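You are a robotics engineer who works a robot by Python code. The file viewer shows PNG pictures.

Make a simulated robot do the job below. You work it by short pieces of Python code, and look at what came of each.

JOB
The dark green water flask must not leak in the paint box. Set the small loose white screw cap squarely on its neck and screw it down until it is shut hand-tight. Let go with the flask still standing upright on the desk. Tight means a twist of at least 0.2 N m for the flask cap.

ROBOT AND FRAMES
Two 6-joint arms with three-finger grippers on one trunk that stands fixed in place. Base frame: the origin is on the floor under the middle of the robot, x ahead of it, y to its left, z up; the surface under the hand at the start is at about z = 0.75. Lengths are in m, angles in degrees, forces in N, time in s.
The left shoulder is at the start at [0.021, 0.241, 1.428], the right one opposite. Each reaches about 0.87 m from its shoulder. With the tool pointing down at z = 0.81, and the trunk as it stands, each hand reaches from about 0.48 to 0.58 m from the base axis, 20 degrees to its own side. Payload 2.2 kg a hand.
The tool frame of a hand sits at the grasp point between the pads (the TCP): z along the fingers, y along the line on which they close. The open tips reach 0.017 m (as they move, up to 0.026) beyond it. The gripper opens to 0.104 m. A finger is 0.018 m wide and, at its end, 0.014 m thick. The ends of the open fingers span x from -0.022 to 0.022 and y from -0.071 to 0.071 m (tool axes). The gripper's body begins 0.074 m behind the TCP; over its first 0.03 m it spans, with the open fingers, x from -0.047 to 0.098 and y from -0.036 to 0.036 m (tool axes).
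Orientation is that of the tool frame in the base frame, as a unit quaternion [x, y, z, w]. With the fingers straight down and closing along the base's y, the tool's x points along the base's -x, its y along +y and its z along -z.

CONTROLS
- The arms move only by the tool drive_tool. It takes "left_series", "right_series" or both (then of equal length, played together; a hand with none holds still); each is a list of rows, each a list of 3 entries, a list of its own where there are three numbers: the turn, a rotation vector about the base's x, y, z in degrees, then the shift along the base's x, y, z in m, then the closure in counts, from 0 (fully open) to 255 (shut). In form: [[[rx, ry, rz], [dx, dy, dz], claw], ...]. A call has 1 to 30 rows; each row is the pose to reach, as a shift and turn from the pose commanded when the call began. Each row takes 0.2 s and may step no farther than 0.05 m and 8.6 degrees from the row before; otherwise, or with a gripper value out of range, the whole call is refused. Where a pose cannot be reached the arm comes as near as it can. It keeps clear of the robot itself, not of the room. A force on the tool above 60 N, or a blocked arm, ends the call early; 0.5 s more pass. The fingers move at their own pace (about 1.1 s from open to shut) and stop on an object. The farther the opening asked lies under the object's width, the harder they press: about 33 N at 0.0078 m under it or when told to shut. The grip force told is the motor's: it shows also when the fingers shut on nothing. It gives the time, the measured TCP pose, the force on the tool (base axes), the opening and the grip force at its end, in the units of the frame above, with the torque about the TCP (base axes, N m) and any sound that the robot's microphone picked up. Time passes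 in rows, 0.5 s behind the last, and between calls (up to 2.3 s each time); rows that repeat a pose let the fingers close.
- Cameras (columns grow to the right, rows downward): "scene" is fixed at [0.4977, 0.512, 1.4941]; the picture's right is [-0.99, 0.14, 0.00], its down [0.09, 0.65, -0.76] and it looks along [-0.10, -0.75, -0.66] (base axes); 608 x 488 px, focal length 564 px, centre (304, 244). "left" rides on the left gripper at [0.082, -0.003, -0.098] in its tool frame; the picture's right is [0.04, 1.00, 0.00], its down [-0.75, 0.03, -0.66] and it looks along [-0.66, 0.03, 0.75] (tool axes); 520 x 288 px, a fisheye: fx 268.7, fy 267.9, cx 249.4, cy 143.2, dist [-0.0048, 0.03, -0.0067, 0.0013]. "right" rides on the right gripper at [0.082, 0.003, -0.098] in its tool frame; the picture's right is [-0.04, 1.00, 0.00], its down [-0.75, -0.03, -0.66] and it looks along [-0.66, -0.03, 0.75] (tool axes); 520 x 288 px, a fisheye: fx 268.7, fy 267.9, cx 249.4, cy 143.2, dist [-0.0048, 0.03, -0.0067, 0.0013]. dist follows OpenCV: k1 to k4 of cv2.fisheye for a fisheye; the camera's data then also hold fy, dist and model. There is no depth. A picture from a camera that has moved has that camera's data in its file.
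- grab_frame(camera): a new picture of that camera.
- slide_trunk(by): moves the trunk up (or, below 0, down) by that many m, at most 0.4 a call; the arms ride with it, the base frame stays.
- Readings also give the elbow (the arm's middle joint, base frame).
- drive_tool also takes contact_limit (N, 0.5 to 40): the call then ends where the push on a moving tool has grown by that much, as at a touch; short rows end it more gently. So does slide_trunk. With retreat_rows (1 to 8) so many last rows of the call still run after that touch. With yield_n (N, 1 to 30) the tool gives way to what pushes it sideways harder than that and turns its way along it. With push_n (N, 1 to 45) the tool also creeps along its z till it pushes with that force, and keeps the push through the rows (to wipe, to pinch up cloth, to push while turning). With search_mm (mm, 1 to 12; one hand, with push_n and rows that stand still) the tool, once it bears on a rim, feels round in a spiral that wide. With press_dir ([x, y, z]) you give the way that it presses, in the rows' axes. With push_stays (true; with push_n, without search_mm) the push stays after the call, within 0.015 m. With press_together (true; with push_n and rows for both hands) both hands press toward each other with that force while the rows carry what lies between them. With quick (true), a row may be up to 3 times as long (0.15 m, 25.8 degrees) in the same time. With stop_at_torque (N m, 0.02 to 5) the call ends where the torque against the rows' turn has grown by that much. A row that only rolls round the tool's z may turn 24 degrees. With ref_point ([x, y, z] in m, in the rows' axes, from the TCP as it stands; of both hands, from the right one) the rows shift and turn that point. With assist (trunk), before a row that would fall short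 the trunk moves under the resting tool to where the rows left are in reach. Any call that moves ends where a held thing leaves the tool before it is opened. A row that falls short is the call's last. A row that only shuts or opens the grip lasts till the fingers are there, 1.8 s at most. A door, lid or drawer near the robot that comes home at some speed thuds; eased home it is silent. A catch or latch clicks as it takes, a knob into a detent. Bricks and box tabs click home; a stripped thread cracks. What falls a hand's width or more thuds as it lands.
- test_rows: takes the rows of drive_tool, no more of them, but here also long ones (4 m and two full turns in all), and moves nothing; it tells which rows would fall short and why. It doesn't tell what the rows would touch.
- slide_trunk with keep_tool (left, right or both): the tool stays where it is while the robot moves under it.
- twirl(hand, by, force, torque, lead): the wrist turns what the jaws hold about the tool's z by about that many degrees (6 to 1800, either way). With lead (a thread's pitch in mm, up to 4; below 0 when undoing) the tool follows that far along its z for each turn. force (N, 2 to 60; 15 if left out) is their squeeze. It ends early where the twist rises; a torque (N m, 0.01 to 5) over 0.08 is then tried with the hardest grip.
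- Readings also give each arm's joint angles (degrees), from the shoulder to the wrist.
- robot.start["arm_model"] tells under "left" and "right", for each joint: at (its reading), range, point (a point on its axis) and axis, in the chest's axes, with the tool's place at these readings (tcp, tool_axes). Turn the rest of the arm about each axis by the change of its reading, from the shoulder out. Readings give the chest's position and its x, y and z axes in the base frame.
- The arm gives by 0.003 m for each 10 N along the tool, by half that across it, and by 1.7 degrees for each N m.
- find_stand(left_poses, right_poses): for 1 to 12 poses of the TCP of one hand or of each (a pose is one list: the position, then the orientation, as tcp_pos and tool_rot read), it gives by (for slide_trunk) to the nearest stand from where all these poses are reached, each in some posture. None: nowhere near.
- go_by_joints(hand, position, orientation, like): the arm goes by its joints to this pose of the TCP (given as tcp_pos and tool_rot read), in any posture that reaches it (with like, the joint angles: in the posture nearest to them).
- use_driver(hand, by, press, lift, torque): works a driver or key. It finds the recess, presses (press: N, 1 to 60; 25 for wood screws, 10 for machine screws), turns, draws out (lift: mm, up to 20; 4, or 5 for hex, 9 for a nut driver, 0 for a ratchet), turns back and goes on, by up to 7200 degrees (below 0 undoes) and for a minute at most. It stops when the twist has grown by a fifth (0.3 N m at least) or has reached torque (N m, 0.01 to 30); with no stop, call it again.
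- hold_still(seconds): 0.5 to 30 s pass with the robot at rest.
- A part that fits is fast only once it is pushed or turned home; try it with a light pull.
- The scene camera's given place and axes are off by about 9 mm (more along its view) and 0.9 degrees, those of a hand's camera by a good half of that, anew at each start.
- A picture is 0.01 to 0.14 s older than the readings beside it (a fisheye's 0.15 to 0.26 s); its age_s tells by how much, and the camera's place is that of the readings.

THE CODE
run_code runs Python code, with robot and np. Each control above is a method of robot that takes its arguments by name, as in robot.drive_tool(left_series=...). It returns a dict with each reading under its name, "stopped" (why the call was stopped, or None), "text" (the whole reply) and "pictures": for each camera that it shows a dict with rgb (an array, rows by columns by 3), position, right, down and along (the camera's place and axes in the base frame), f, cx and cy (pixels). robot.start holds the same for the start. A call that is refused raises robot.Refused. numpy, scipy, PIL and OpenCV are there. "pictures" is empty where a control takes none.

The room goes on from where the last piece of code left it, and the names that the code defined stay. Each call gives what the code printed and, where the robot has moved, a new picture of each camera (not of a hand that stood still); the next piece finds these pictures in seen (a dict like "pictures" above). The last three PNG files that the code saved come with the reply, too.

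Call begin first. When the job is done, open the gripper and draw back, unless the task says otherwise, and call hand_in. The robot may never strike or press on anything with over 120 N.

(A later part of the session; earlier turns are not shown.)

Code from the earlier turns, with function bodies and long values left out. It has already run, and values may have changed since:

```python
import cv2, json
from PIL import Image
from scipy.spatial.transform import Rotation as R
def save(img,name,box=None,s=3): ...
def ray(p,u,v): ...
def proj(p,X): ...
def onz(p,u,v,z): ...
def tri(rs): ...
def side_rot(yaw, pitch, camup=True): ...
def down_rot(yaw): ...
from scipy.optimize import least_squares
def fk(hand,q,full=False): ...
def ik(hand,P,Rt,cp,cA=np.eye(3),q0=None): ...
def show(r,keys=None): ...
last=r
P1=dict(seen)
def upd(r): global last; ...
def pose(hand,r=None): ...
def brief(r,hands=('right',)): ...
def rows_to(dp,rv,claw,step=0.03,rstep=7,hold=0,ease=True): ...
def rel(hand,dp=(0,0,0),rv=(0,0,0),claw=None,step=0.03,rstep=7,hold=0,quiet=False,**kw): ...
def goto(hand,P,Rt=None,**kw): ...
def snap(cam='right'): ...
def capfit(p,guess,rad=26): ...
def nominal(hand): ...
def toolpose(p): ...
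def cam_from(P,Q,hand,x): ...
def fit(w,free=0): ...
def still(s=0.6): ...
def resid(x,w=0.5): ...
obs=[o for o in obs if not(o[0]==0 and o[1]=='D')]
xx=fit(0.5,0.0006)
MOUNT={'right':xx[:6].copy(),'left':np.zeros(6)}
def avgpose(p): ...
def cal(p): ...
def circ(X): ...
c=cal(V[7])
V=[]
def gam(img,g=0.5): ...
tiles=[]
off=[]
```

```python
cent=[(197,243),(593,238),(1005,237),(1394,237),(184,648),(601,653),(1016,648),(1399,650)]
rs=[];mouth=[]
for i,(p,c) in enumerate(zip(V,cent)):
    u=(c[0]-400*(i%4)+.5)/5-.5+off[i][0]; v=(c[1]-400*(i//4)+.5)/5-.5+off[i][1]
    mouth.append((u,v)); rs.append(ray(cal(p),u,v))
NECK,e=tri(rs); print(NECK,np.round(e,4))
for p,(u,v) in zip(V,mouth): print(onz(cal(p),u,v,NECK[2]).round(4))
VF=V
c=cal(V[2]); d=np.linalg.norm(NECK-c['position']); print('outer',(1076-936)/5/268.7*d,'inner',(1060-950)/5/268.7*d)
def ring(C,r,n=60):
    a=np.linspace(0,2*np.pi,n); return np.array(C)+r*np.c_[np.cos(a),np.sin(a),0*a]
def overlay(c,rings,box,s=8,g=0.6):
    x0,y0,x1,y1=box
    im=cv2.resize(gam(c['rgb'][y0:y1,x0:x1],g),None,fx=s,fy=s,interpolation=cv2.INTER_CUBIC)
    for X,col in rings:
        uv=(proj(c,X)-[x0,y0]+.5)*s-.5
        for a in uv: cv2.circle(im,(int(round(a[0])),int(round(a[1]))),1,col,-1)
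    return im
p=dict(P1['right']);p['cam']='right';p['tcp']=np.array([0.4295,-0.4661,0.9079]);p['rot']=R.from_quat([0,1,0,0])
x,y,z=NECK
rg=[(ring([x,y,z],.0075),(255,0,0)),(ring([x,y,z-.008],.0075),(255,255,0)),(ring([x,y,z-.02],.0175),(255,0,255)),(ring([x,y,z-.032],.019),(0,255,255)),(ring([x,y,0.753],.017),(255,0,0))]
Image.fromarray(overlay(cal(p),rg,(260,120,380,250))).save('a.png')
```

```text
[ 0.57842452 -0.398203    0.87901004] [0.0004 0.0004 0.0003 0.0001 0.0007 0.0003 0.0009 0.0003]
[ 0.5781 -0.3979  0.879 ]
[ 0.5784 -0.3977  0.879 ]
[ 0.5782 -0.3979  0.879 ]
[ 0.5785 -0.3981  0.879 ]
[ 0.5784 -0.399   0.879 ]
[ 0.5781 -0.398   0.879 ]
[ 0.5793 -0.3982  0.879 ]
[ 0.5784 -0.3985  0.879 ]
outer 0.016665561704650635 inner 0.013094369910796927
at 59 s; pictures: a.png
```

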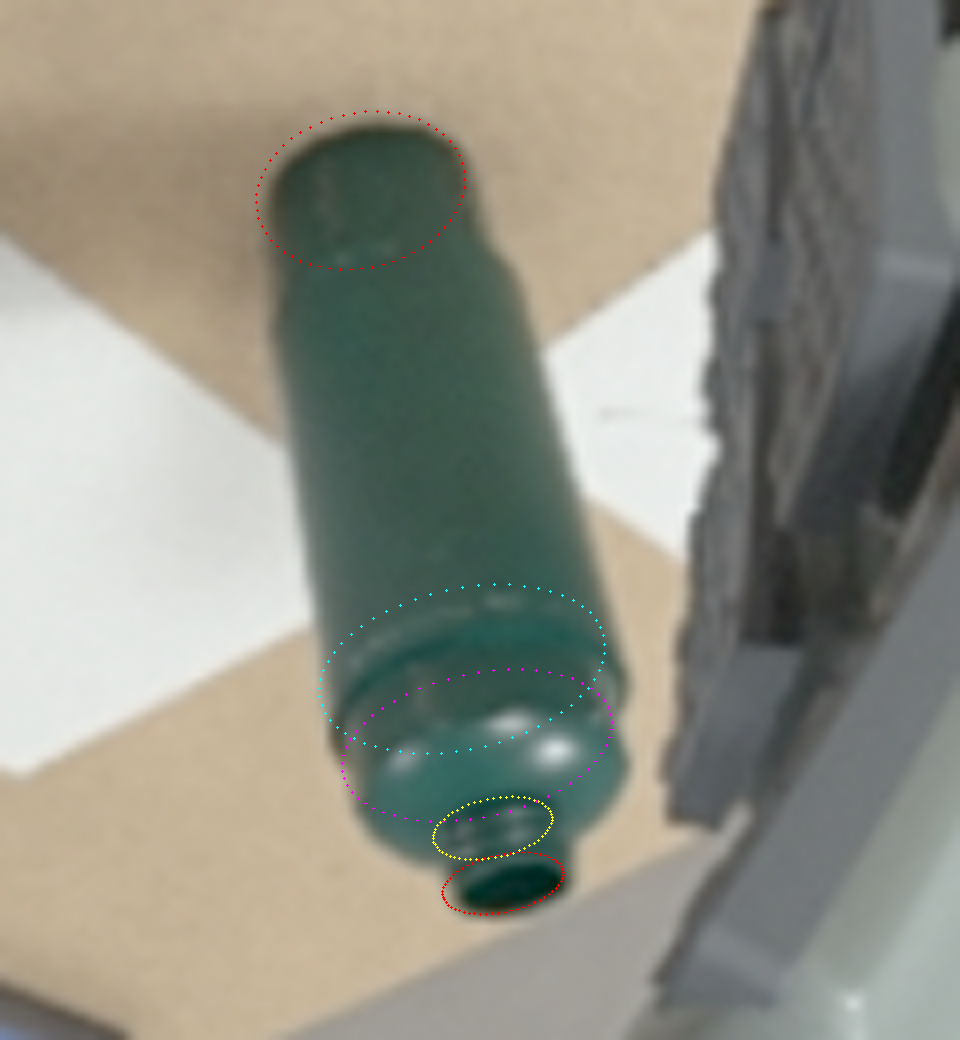

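```python
CAP=np.array([0.3259,-0.5799,0.7622])
goto('right',(0.45,-0.49,0.93),down_rot(0),quiet=True)
goto('right',(CAP[0],CAP[1],0.81),down_rot(0),hold=1)
rel('right',claw=170,hold=4); still(); p=snap()
save(gam(p['rgb'],0.7),'a.png',(150,40,350,240),5)
```

```text
t=63.7 stopped=None
 right p=[ 0.3303 -0.5782  0.8118] z=[-0.004  0.002 -1.   ] x=[-1.     0.002  0.004] F=[0.8, 0.0, -0.2] M=[-0.01, 0.01, -0.03] w=0.1042 gf=0.0 q=[-5.1, 51.3, 0.0, 79.3, 52.7, -77.6, -8.5]
  | right joints allow a turn about the tool's z of: [180.0, -160.0]
t=65.5 stopped=None
 right p=[ 0.3307 -0.578   0.8117] z=[-0.006  0.002 -1.   ] x=[-1.     0.002  0.006] F=[0.1, -0.2, 0.6] M=[-0.02, 0.01, 0.0] w=0.0351 gf=0.1 q=[-4.9, 51.1, 0.0, 79.2, 52.6, -77.8, -8.5]
  | right joints allow a turn about the tool's z of: [180.0, -160.0]
at 66 s; pictures: scene, right, a.png
```

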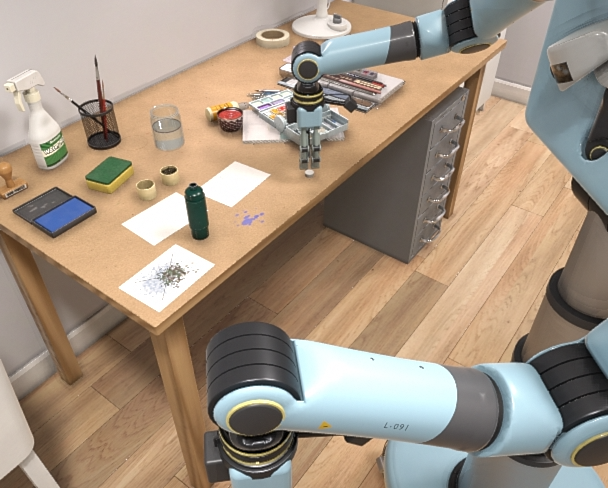

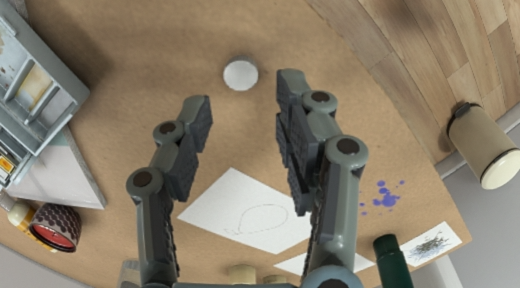

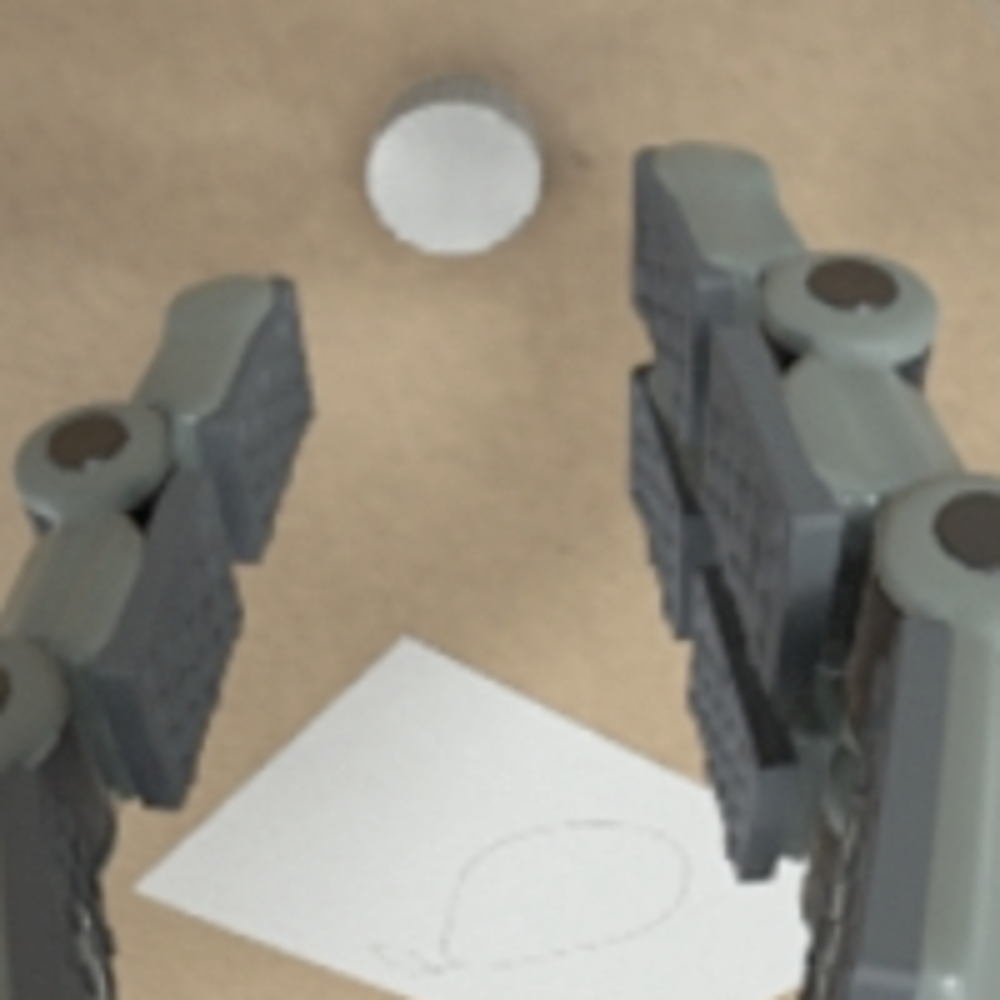

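```python
goto('right',(CAP[0],CAP[1],0.792),down_rot(0),step=0.01,hold=2); still(); p=snap()
def captool(p,z):
    c=cal(p); g=proj(c,[CAP[0],CAP[1],z])[0]; pts=capfit(p,g,30)
    X=np.array([onz(c,u,v,z) for u,v in pts[::5]]); C,r=circ(X); P,Q=avgpose(p)
    return Q.inv().apply(np.r_[C,z]-P),r,C
print(captool(p,CAP[2]),avgpose(p)[0])
def toolpts(p,pts):
    P,Q=avgpose(p); return P+Q.apply(pts)
tips=np.array([[x,y,.026] for x,y in [(-.009,-.0175),(.009,-.0175),(-.022,.0175),(-.004,.0175),(.004,.0175),(.022,.0175)]])
c=cal(p)
im=overlay(c,[(ring(CAP,.0102),(255,0,0))],(170,40,330,180),7)
for a in (proj(c,toolpts(p,tips))-[170,40]+.5)*7-.5: cv2.circle(im,(int(a[0]),int(a[1])),4,(0,255,0),-1)
Image.fromarray(im).save('a.png')
```

```text
t=67.2 stopped=None
 right p=[ 0.3231 -0.5815  0.7928] z=[ 0.004  0.004 -1.   ] x=[-1.     0.    -0.004] F=[0.7, -0.6, 0.6] M=[0.0, 0.02, -0.02] w=0.0351 gf=0.1 q=[-5.3, 49.6, 0.0, 76.4, 51.6, -75.0, -10.6]
  | right joints allow a turn about the tool's z of: [180.0, -160.0]
(array([-0.0029285 ,  0.0011154 ,  0.02968031]), np.float64(0.010075188249301927), array([ 0.32622151, -0.57964504])) [ 0.32319091 -0.58081772  0.79186785]
at 68 s; pictures: scene, right, a.png
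```

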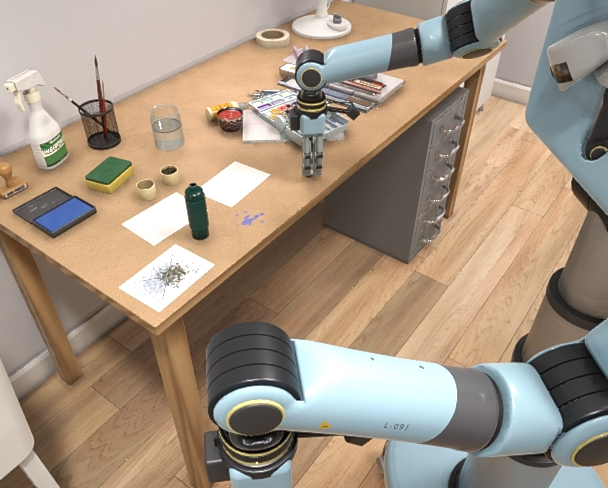

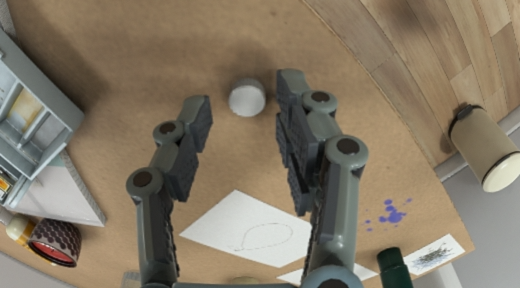

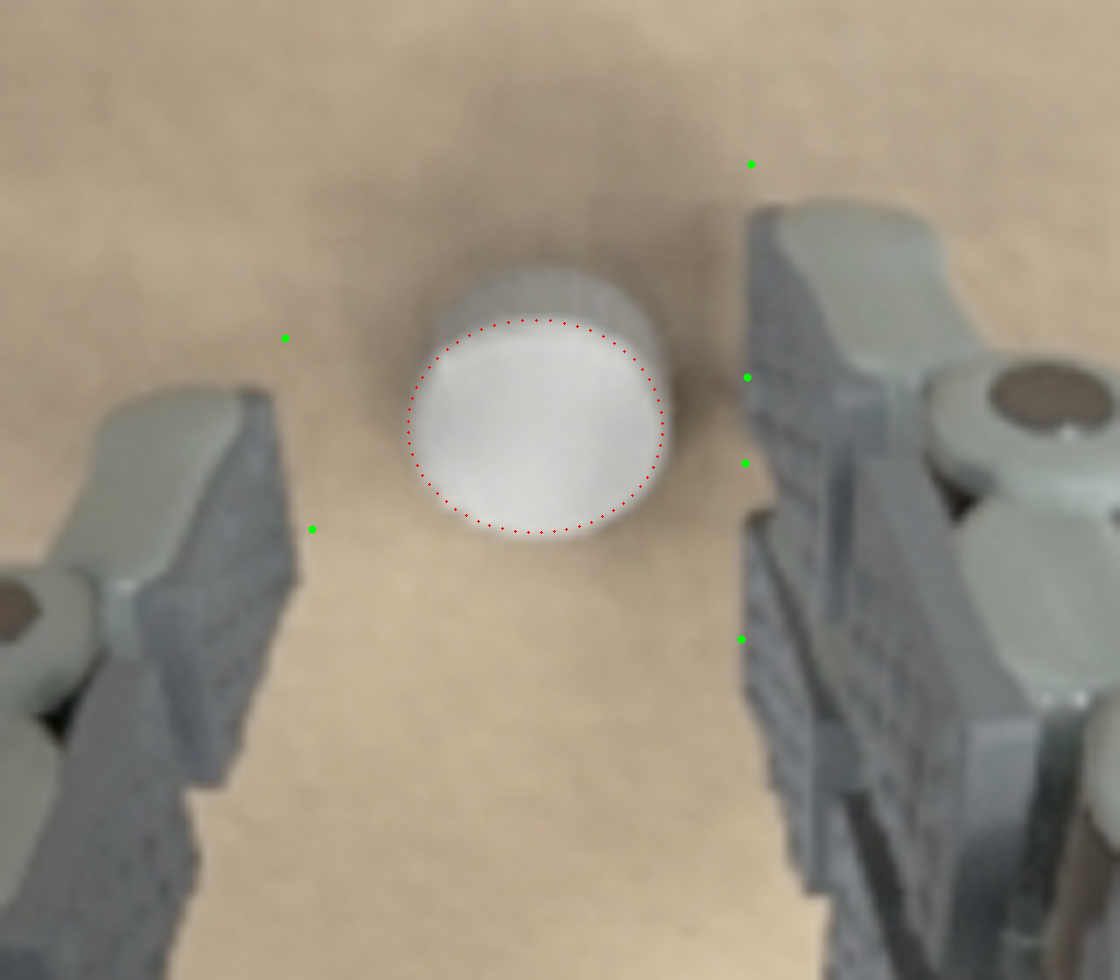

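```python
rel('right',(0.0022,0.0010,-0.012),step=0.006,hold=2); still(); p=snap(); print(captool(p,CAP[2]),avgpose(p)[0])
rel('right',(0,0,-0.018),step=0.001,contact_limit=3); still(); brief(last); p=snap(); print(captool(p,CAP[2]),avgpose(p)[0])
save(gam(p['rgb'],0.7),'a.png',(170,50,330,190),7)
```

```text
t=68.9 stopped=None
 right p=[ 0.3256 -0.5804  0.78  ] z=[ 0.004  0.004 -1.   ] x=[-1.     0.    -0.004] F=[-0.2, -0.5, 0.1] M=[0.0, 0.0, -0.02] w=0.0351 gf=0.0 q=[-3.7, 47.5, 0.0, 73.7, 49.8, -74.5, -12.3]
  | right joints allow a turn about the tool's z of: [180.0, -160.0]
(array([-0.00121772,  0.00085604,  0.01715963]), np.float64(0.010133095003661486), array([ 0.32667742, -0.57995505])) [ 0.32541317 -0.58085033  0.77935426]
t=71.2 stopped=stopped in row 6 (right hand): the force on the tool changed by as much as was asked; the commanded pose now lies on the row's line, as far along as the tool got
 right p=[ 0.3257 -0.5813  0.7758] z=[ 0.002  0.002 -1.   ] x=[-1.     0.    -0.002] F=[-0.9, 0.5, 1.7] M=[0.0, 0.01, 0.01] w=0.0348 gf=0.0 q=[-3.1, 46.9, 0.0, 72.7, 49.2, -74.3, -13.0]
  | right joints allow a turn about the tool's z of: [180.0, -160.0]
  | stopped in row 6 (right hand): the force on the tool changed by as much as was asked; the commanded pose now lies on the row's line, as far along as the tool got
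t=71.8 stopped=None
 right p=[ 0.3257 -0.5813  0.7758] z=[ 0.002  0.002 -1.   ] x=[-1.     0.    -0.002] F=[-1.1, 0.7, 1.3] M=[0.0, 0.02, -0.03] w=0.0348 gf=0.1 q=[-3.1, 46.9, 0.0, 72.7, 49.2, -74.3, -13.0]
(array([-0.00053708,  0.00152575,  0.0130628 ]), np.float64(0.010145191857672467), array([ 0.32669827, -0.57921687])) [ 0.32613034 -0.5807477   0.7752609 ]
at 72 s; pictures: scene, right, a.png
```

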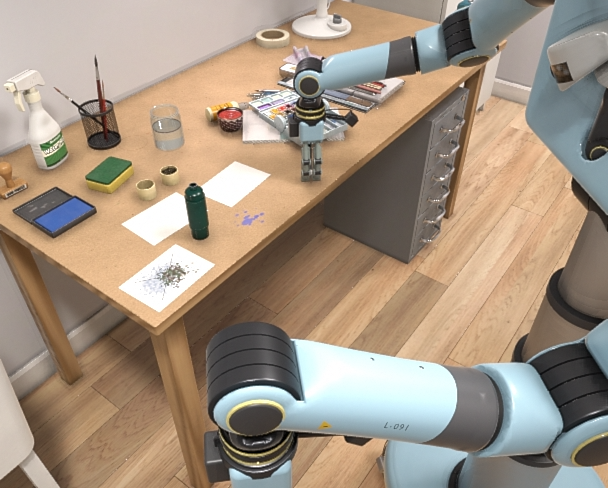

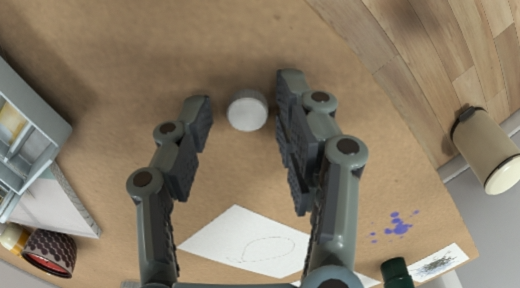

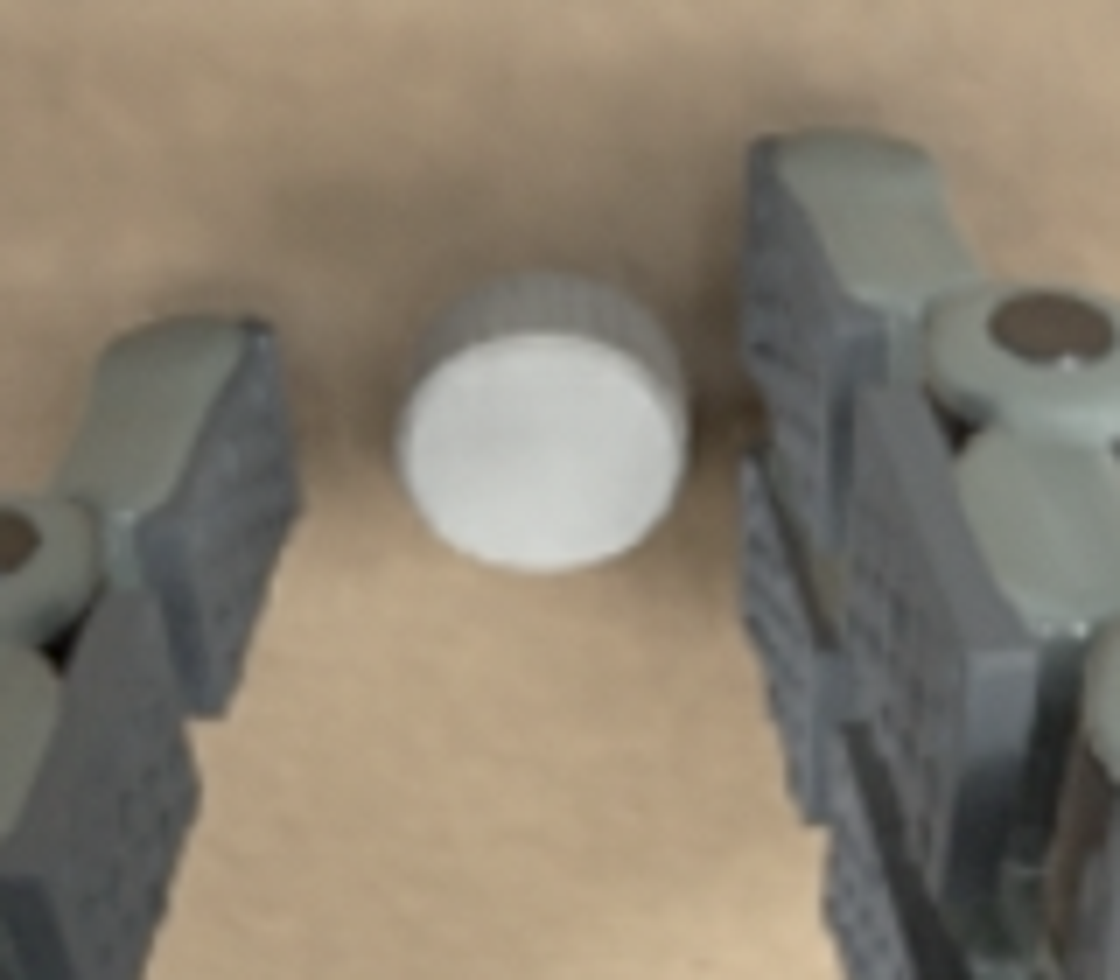

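```python
rel('right',(0.0003,0.0008,0.0015),hold=2); still(); p=snap(); print(captool(p,CAP[2]),avgpose(p)[0])
for c_ in (185,195,203): rel('right',claw=c_,hold=1,quiet=True); print(c_,last['right_gripper_width'],last['right_gripper_force'],last['right_contact_force'])
rel('right',claw=222,hold=3); still(); p=snap(); print(captool(p,CAP[2]),avgpose(p)[0])
save(gam(p['rgb'],0.7),'a.png',(170,50,330,190),7)
```

```text
t=72.4 stopped=None
 right p=[ 0.3261 -0.5808  0.778 ] z=[ 0.004  0.002 -1.   ] x=[-1.     0.    -0.004] F=[1.3, -1.0, 0.0] M=[0.02, -0.01, 0.02] w=0.0348 gf=0.0 q=[-3.3, 47.1, 0.0, 73.2, 49.4, -74.4, -12.6]
  | right joints allow a turn about the tool's z of: [180.0, -160.0]
(array([-0.00048072,  0.000665  ,  0.01501078]), np.float64(0.010123631269106696), array([ 0.32652979, -0.58005995])) [ 0.32598932 -0.58074985  0.77720762]
185 0.029 0.1 [-0.8, 0.2, -0.1]
195 0.0237 0.1 [-0.1, -0.5, 0.3]
203 0.0208 0.0 [0.4, -1.2, 0.1]
t=76.4 stopped=None
 right p=[ 0.3247 -0.5797  0.7772] z=[ 0.002  0.004 -1.   ] x=[-1.     0.    -0.002] F=[0.1, -0.3, -0.2] M=[0.01, 0.01, 0.01] w=0.0208 gf=22.6 q=[-3.4, 47.1, 0.0, 73.3, 49.4, -74.5, -12.6]
  | right joints allow a turn about the tool's z of: [180.0, -160.0]
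(array([-0.00055917, -0.00050867,  0.01420723]), np.float64(0.010090499685272444), array([ 0.32592179, -0.58058636])) [ 0.32532942 -0.58011868  0.77640729]
at 77 s; pictures: scene, right, a.png
```

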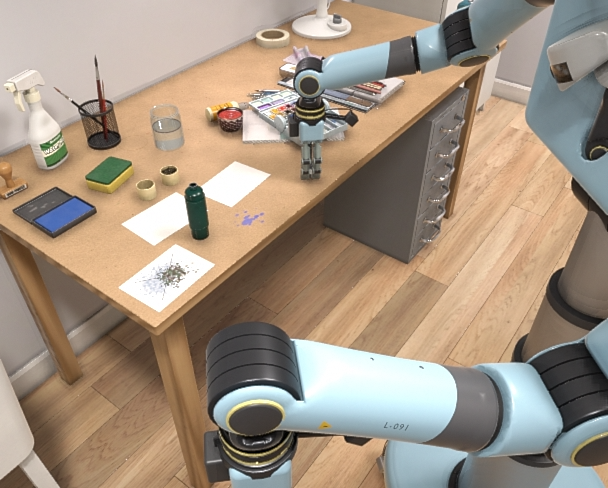

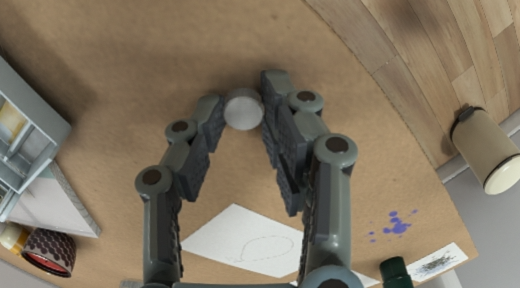

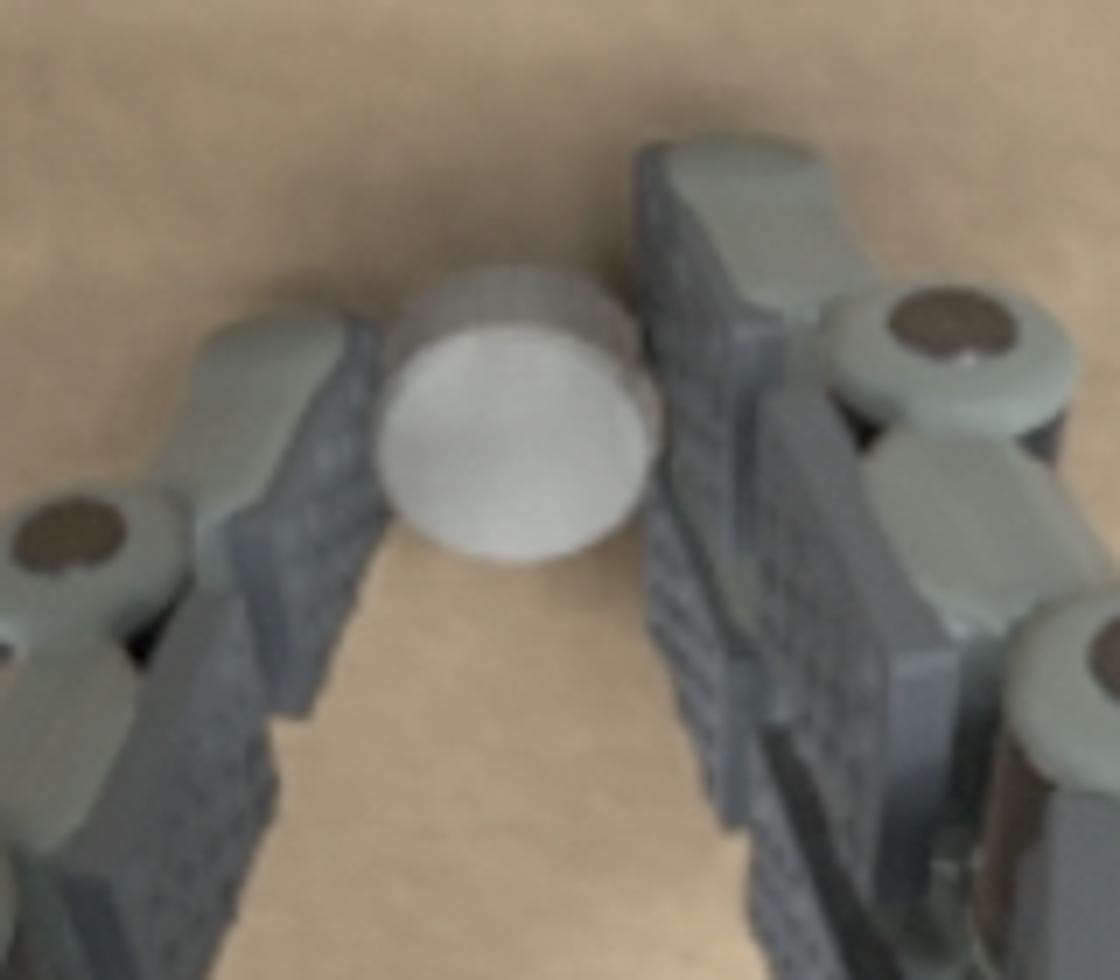

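```python
PG=p
rel('right',(0,0,0.04),step=0.01,hold=1); still(); p=snap()
save(gam(p['rgb'],0.7),'b.png',(170,50,330,190),7)
goto('right',(0.36,-0.55,0.935),down_rot(0),quiet=True,step=0.025)
goto('right',(NECK[0],NECK[1],0.935),down_rot(0),hold=1,step=0.025); still(); p=snap()
save(gam(p['rgb'],0.7),'a.png',(170,20,330,160),7)
```

```text
t=78.5 stopped=None
 right p=[ 0.3259 -0.5782  0.8184] z=[-0.    -0.004 -1.   ] x=[-1.     0.002 -0.   ] F=[0.0, 0.3, 0.2] M=[-0.01, 0.0, -0.01] w=0.0208 gf=23.0 q=[-6.8, 52.9, 0.0, 80.9, 54.2, -76.7, -7.4]
  | right joints allow a turn about the tool's z of: [180.0, -160.0]
t=83.3 stopped=None
 right p=[ 0.5817 -0.3977  0.9348] z=[ 0.004  0.    -1.   ] x=[-1.    -0.01  -0.004] F=[-0.3, -0.4, -0.9] M=[-0.01, -0.03, -0.03] w=0.0208 gf=22.2 q=[43.7, 17.0, 0.0, 58.6, 12.8, -102.1, -9.5]
  | right joints allow a turn about the tool's z of: [180.0, -160.0]
at 84 s; pictures: scene, right, b.png, a.png
```

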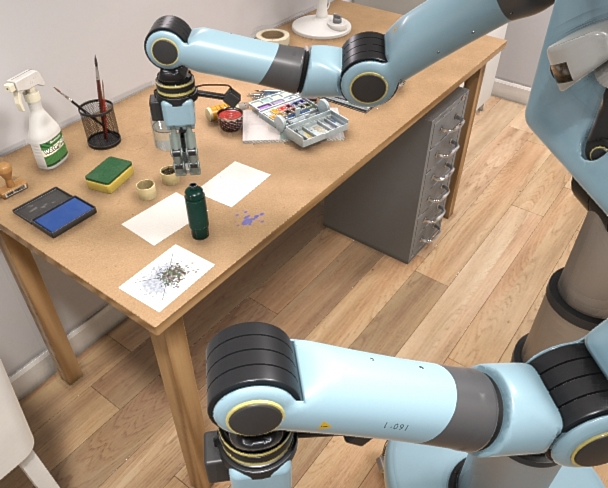

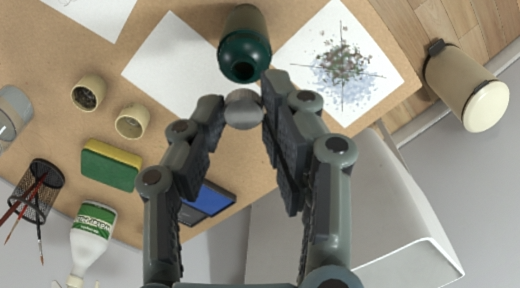

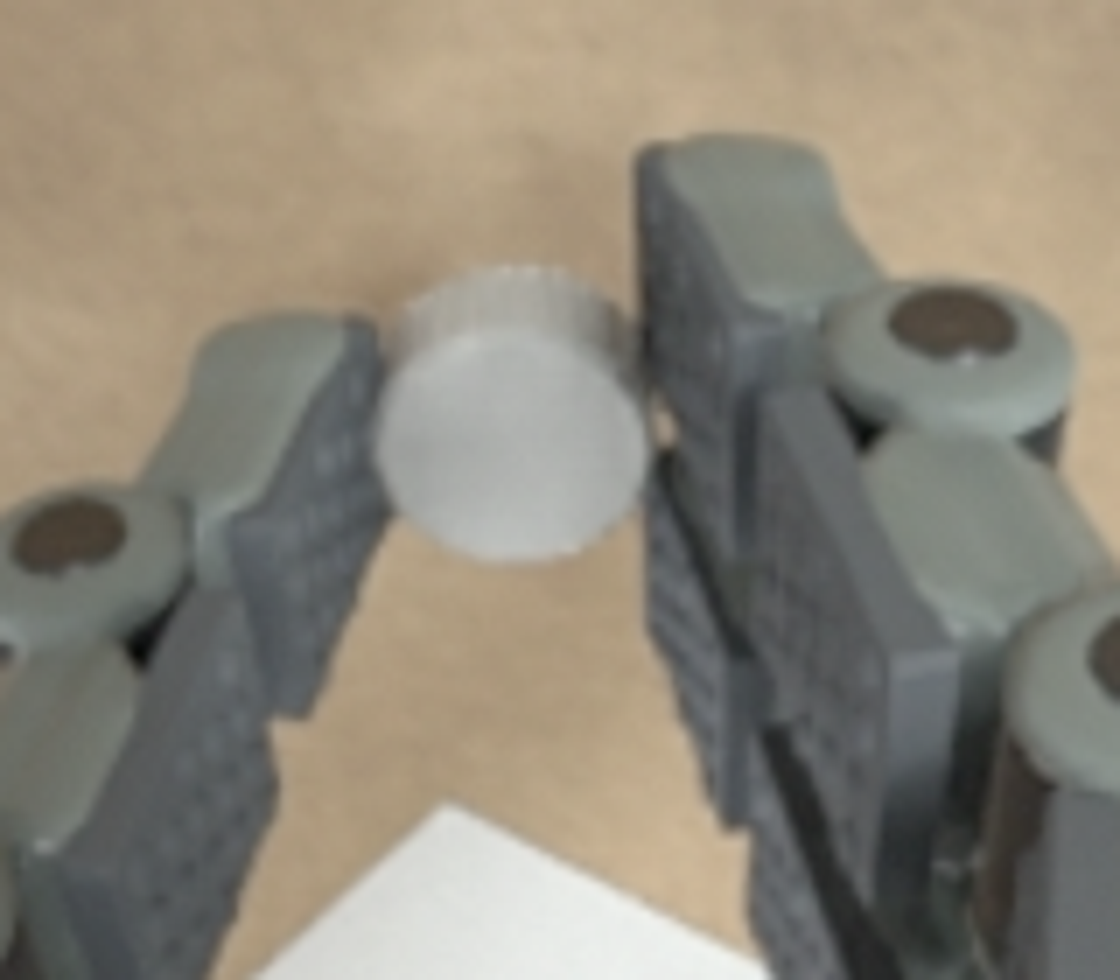

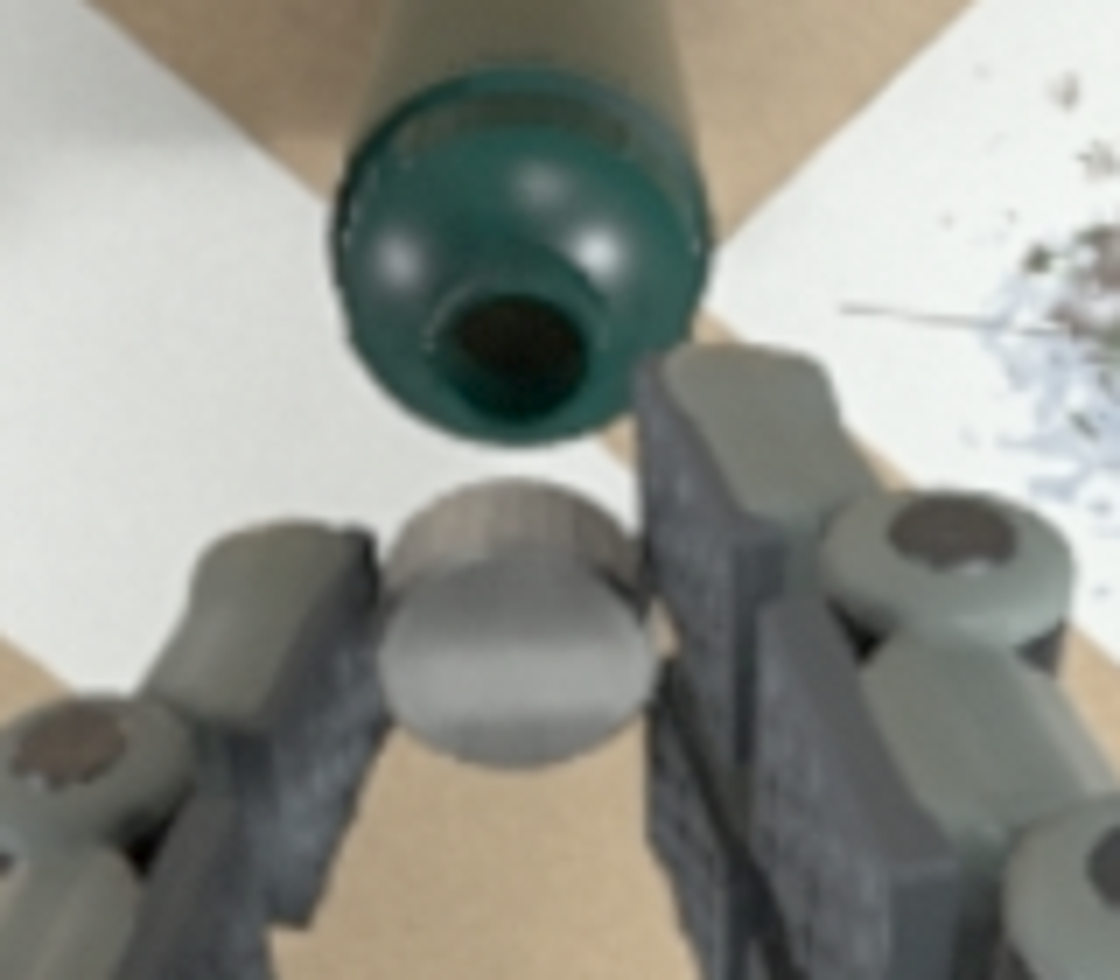

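```python
CT=np.array([-0.0005,-0.0005,0.0142])  # cap top centre in tool frame
def capw(p,dz=0): 
    P,Q=avgpose(p); return P+Q.apply(CT+[0,0,dz])
def align_img(p,name='a.png',box=(190,45,300,140),s=10,neck=None):
    c=cal(p); cb=capw(p,0.008); N=NECK if neck is None else neck
    ax=np.array([cb[0],cb[1],N[2]])
    im=overlay(c,[(ring(N,.0065),(255,0,0)),(ring(ax,.0083),(255,255,0)),(ring(capw(p),.0102),(0,0,255))],box,s)
    Image.fromarray(im).save(name); print('cap bottom',cb.round(4),'minus neck (mm)',((cb-N)*1000).round(1))
r=robot.test_rows(right_series=[[[0,0,150],[0,0,0],222]]); print(r['text'])
goto('right',(NECK[0]-0.001,NECK[1],0.92),down_rot(150),rstep=8,hold=2); still(); p=snap(); align_img(p)
```

```text
every row is in reach
t=88.5 stopped=None
 right p=[ 0.5775 -0.3972  0.9212] z=[-0.001 -0.002 -1.   ] x=[ 0.863 -0.506  0.001] F=[0.0, 0.4, 0.1] M=[-0.01, 0.03, 0.0] w=0.0208 gf=22.1 q=[42.4, 17.0, 0.0, 58.5, 12.8, -101.0, -158.6]
  | right joints allow a turn about the tool's z of: [330.0, -10.0]
cap bottom [ 0.5775 -0.3979  0.899 ] minus neck (mm) [-1.   0.3 20. ]
at 89 s; pictures: scene, right, a.png
```

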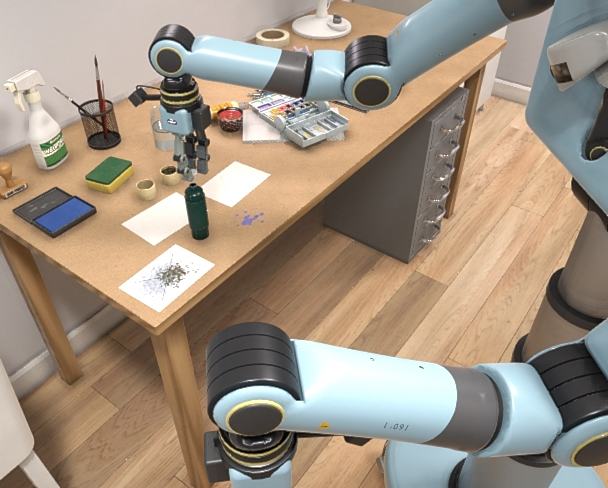

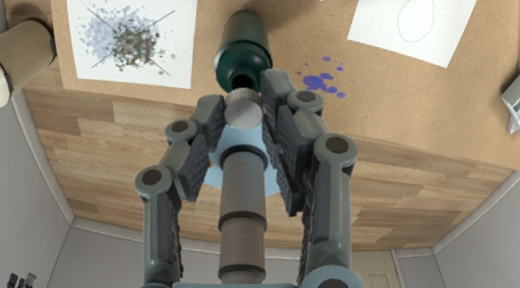

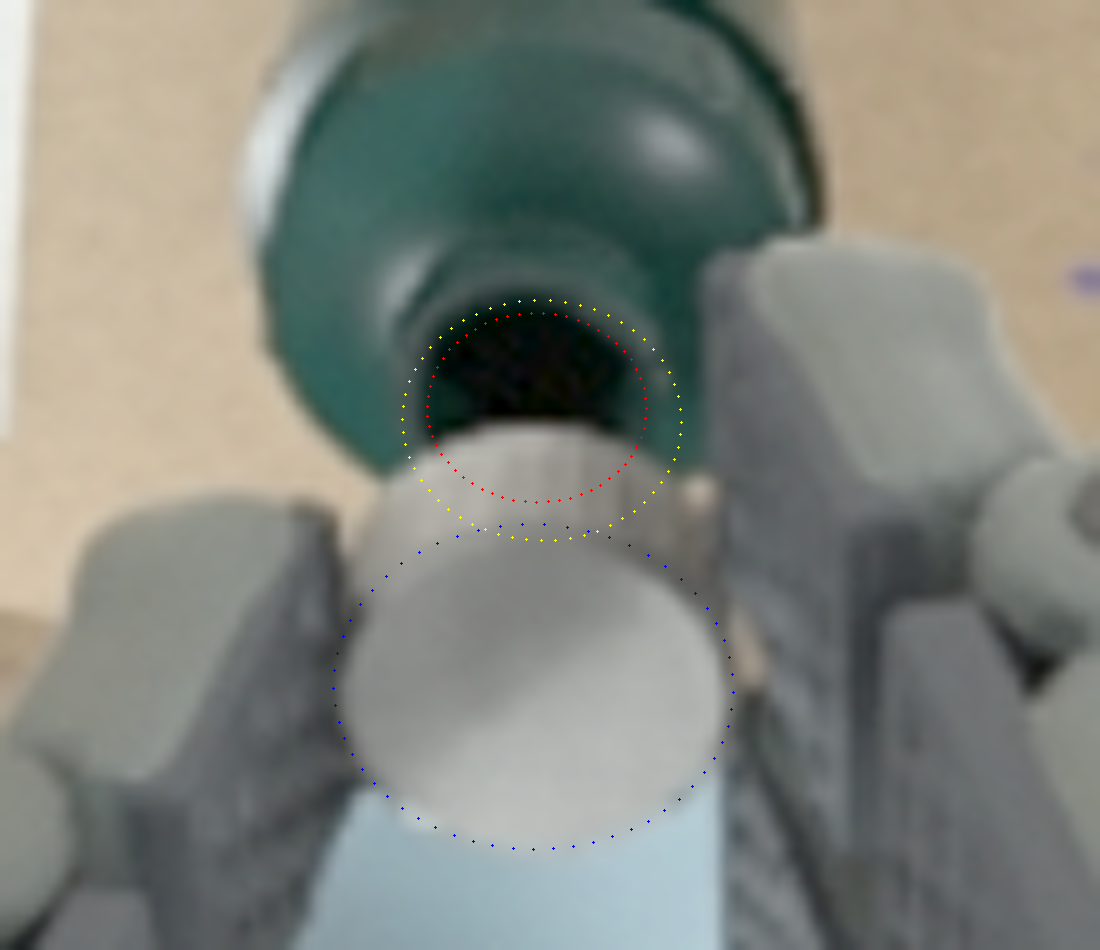

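```python
# outline of the flask in the earlier views, relative to the mouth seen in each
def flask_rings(N): return [(ring(N,.0065),(255,0,0)),(ring(N+[0,0,-.0165],.0172),(255,0,255)),(ring(N+[0,0,-.0285],.0188),(0,255,255))]
tiles=[]
for i in (1,2,4,6):
    c=cal(VF[i]); N=onz(c,*mouth[i],NECK[2]); tiles.append(overlay(c,flask_rings(N),(205,30,285,115),7))
Image.fromarray(np.vstack([np.hstack(tiles[:2]),np.hstack(tiles[2:])])).save('b.png')
rel('right',(0.0016,-0.0001,-0.008),step=0.003,hold=2); still(); p=snap(); align_img(p)
```

```text
t=90.1 stopped=None
 right p=[ 0.5755 -0.3984  0.9129] z=[-0.001 -0.002 -1.   ] x=[ 0.863 -0.506  0.001] F=[-0.3, 0.0, -0.3] M=[-0.03, -0.02, -0.01] w=0.0208 gf=22.1 q=[42.4, 16.8, 0.0, 57.2, 12.6, -99.7, -158.8]
  | right joints allow a turn about the tool's z of: [330.0, -10.0]
cap bottom [ 0.5765 -0.3991  0.8905] minus neck (mm) [-2.  -0.9 11.5]
at 91 s; pictures: scene, right, b.png, a.png
```

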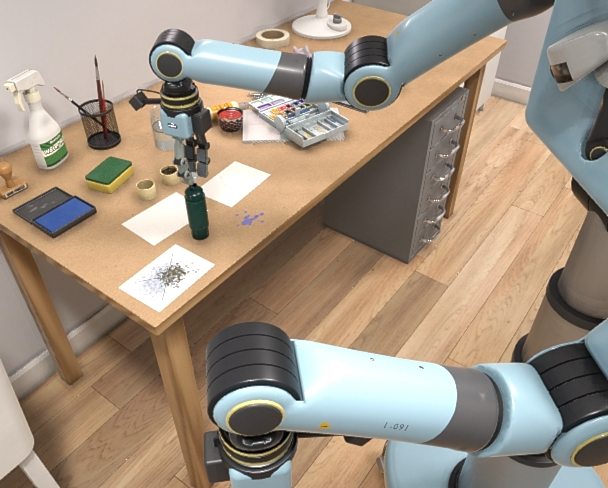

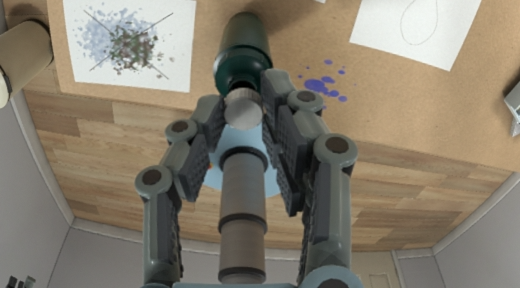

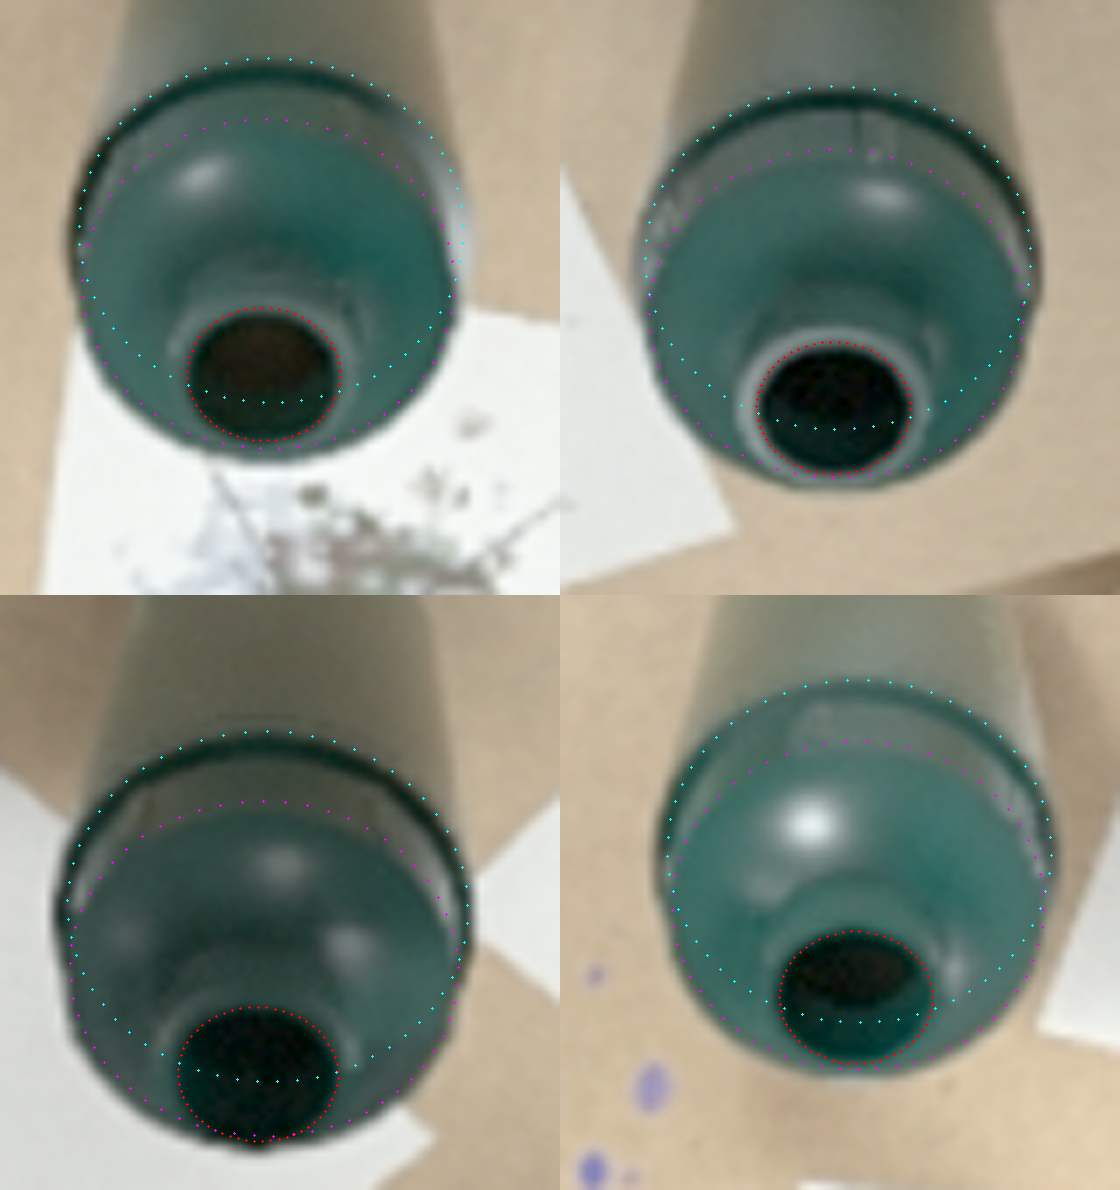

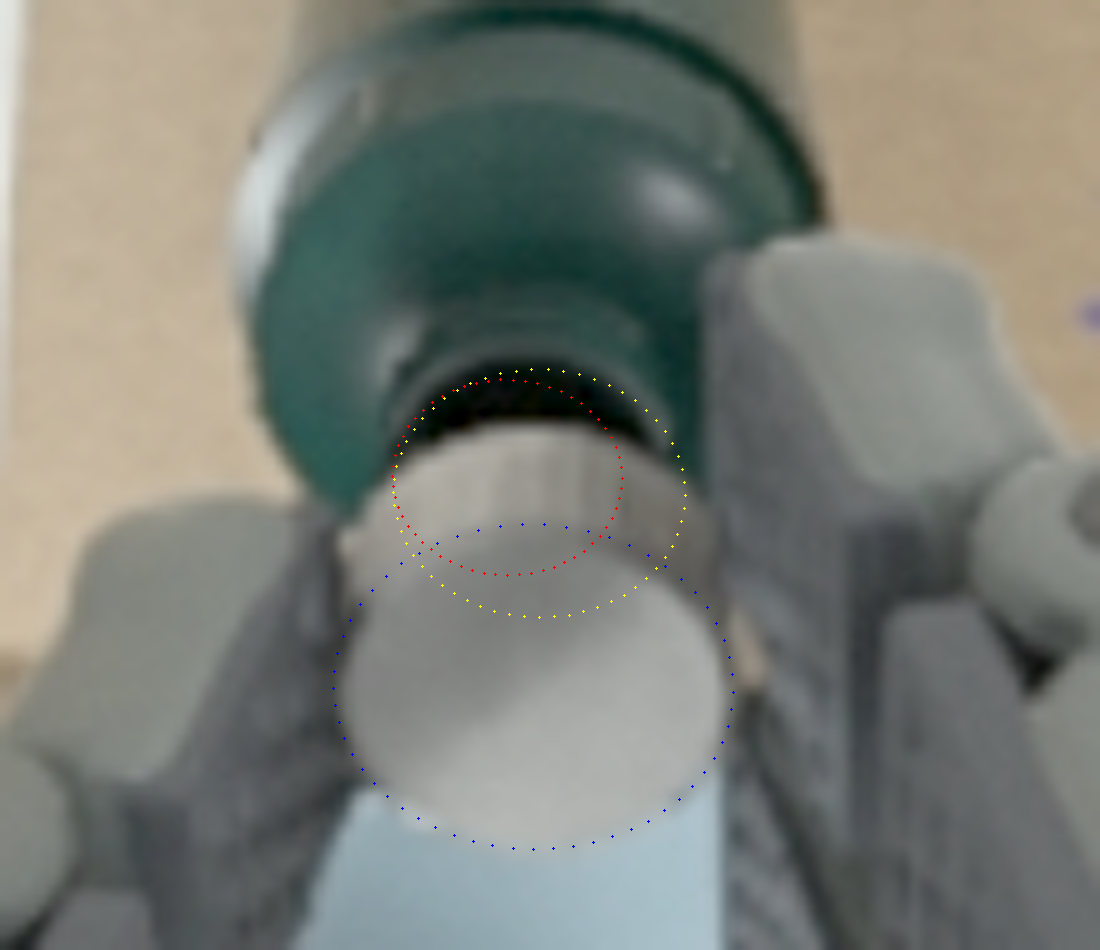

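```python
c0=cal(VF[0]); ZD=0.7543
LM={'A':[0.4928,-0.6609,ZD],'B':[0.4139,-0.5935,ZD],'C':[0.5101,-0.4815,ZD],'D':[0.5901,-0.5493,ZD]}
for n,(u,v) in {'E':(174,21),'F':(125,84),'G':(215,147),'H':(271,102),'I':(341,6),'J':(408,89),'K':(277,66)}.items(): LM[n]=onz(c0,u,v,ZD)
LM['L']=LM['K']+LM['J']-LM['I']
LM={k:np.array(v) for k,v in LM.items()}
def find_corners(p,LM,tol=3.0):
    c=cal(p); g=np.ascontiguousarray(p['rgb'][:,:,2]); out={}
    for n,X in LM.items():
        uv=proj(c,X)[0]
        if not(7<uv[0]<512 and 7<uv[1]<280): continue
        q=cv2.cornerSubPix(g,np.array([[uv]],np.float32),(5,5),(-1,-1),(3,50,0.01))
        q=cv2.cornerSubPix(g,q,(4,4),(-1,-1),(3,50,0.01))[0,0]
        if np.linalg.norm(q-uv)>tol or np.linalg.norm(q-uv)<1e-3: continue
        u,v=q.round().astype(int); pt=p['rgb'][max(v-5,0):v+6,max(u-5,0):u+6].reshape(-1,3).astype(float)
        white=((pt[:,2]>0.9*pt[:,0])&(pt[:,2]>150)).mean(); tan=((pt[:,0]>pt[:,2]*1.2)&(pt[:,0]>110)).mean()
        if 0.08<white<0.45 and tan>0.45 and white+tan>0.85: out[n]=q
    return out
OF=[find_corners(v,LM,4) for v in VF]
print([list(o) for o in OF])
ks=sorted({k for o in OF for k in o}); n=len(VF)
AP=[avgpose(v) for v in VF]
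def resF(x):
    N=x[:3]; L=x[3:3+2*len(ks)].reshape(-1,2); zd=x[3+2*len(ks)]; d=x[4+2*len(ks):].reshape(n,6); out=[]
    for i,(P,Q) in enumerate(AP):
        c=cam_from(P+d[i,:3],R.from_rotvec(d[i,3:])*Q,'right',MOUNT['right'])
        out+=list((proj(c,N)[0]-mouth[i])/0.3)
        for k,q in OF[i].items(): out+=list((proj(c,np.r_[L[ks.index(k)],zd])[0]-q)/0.3)
    return np.r_[out,(d[:,:3]/0.0006).ravel(),(d[:,3:]/0.0015).ravel()]
s=least_squares(resF,np.r_[NECK,np.array([LM[k][:2] for k in ks]).ravel(),ZD,np.zeros(6*n)],x_scale=0.001,loss='soft_l1')
print(s.x[:3],s.x[3+2*len(ks)],'rms',0.3*np.sqrt(np.mean(s.fun[:-6*n]**2)),np.abs(s.fun).max())
NECK=s.x[:3].copy(); ZD=s.x[3+2*len(ks)]
LM2={k:np.r_[s.x[3+2*i:5+2*i],ZD] for i,k in enumerate(ks)}; print({k:(v.round(4),sum(k in o for o in OF)) for k,v in LM2.items()})
def pnp(p):
    o=find_corners(p,LM2,4); P,Q=avgpose(p)
    def f(d):
        c=cam_from(P+d[:3],R.from_rotvec(d[3:])*Q,'right',MOUNT['right'])
        return np.r_[np.concatenate([(proj(c,LM2[k])[0]-q)/0.3 for k,q in o.items()]) if o else [],d[:3]/0.0008,d[3:]/0.0015]
    s=least_squares(f,np.zeros(6),x_scale=0.001,loss='soft_l1'); d=s.x
    P2,Q2=P+d[:3],R.from_rotvec(d[3:])*Q
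    c=cam_from(P2,Q2,'right',MOUNT['right']); c['rgb']=p['rgb']
    print('pnp',list(o),'d',(d[:3]*1000).round(1),'res',(s.fun[:2*len(o)]*.3).round(1))
    return P2,Q2,c
def align2(p,name='a.png',box=(190,35,300,140),s=10):
    P,Q,c=pnp(p); cb=P+Q.apply(CT+[0,0,.008])
    Image.fromarray(overlay(c,flask_rings(NECK)+[(ring([cb[0],cb[1],NECK[2]],.0083),(255,255,0)),(ring(P+Q.apply(CT),.0102),(0,0,255))],box,s)).save(name)
    print('cap bottom minus neck (mm)',((cb-NECK)*1000).round(1),'tool z',Q.as_matrix()[:,2].round(4)); return cb-NECK
align2(V[-2],'b.png'); align2(p)
```

```text
[['D', 'E', 'F', 'G', 'H', 'J'], ['G', 'H', 'I', 'J'], ['H', 'I'], ['G', 'H', 'I', 'J'], ['D', 'E', 'F', 'G', 'H', 'J'], ['B', 'C', 'D', 'E', 'F', 'G', 'H'], ['A', 'B', 'C', 'D', 'F'], ['B', 'C', 'D', 'E', 'F', 'G', 'H'], ['A', 'B', 'D', 'I'], ['A', 'B', 'D', 'I', 'J'], ['B', 'D', 'I'], ['B', 'D', 'I', 'J'], ['B', 'D', 'I', 'J'], ['B', 'D', 'I'], ['B', 'D', 'F', 'I', 'J'], ['D', 'E', 'F', 'J'], ['B', 'C', 'I', 'J'], ['B', 'C', 'I', 'J']]
Traceback (most recent call last):
  File "code27", line 30, in <module>
    s=least_squares(resF,np.r_[NECK,np.array([LM[k][:2] for k in ks]).ravel(),ZD,np.zeros(6*n)],x_scale=0.001,loss='soft_l1')
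  File "code27", line 27, in resF
    out+=list((proj(c,N)[0]-mouth[i])/0.3)
                            ~~~~~^^^
IndexError: list index out of range
at 91 s; pictures: none, as the robot has not moved
```

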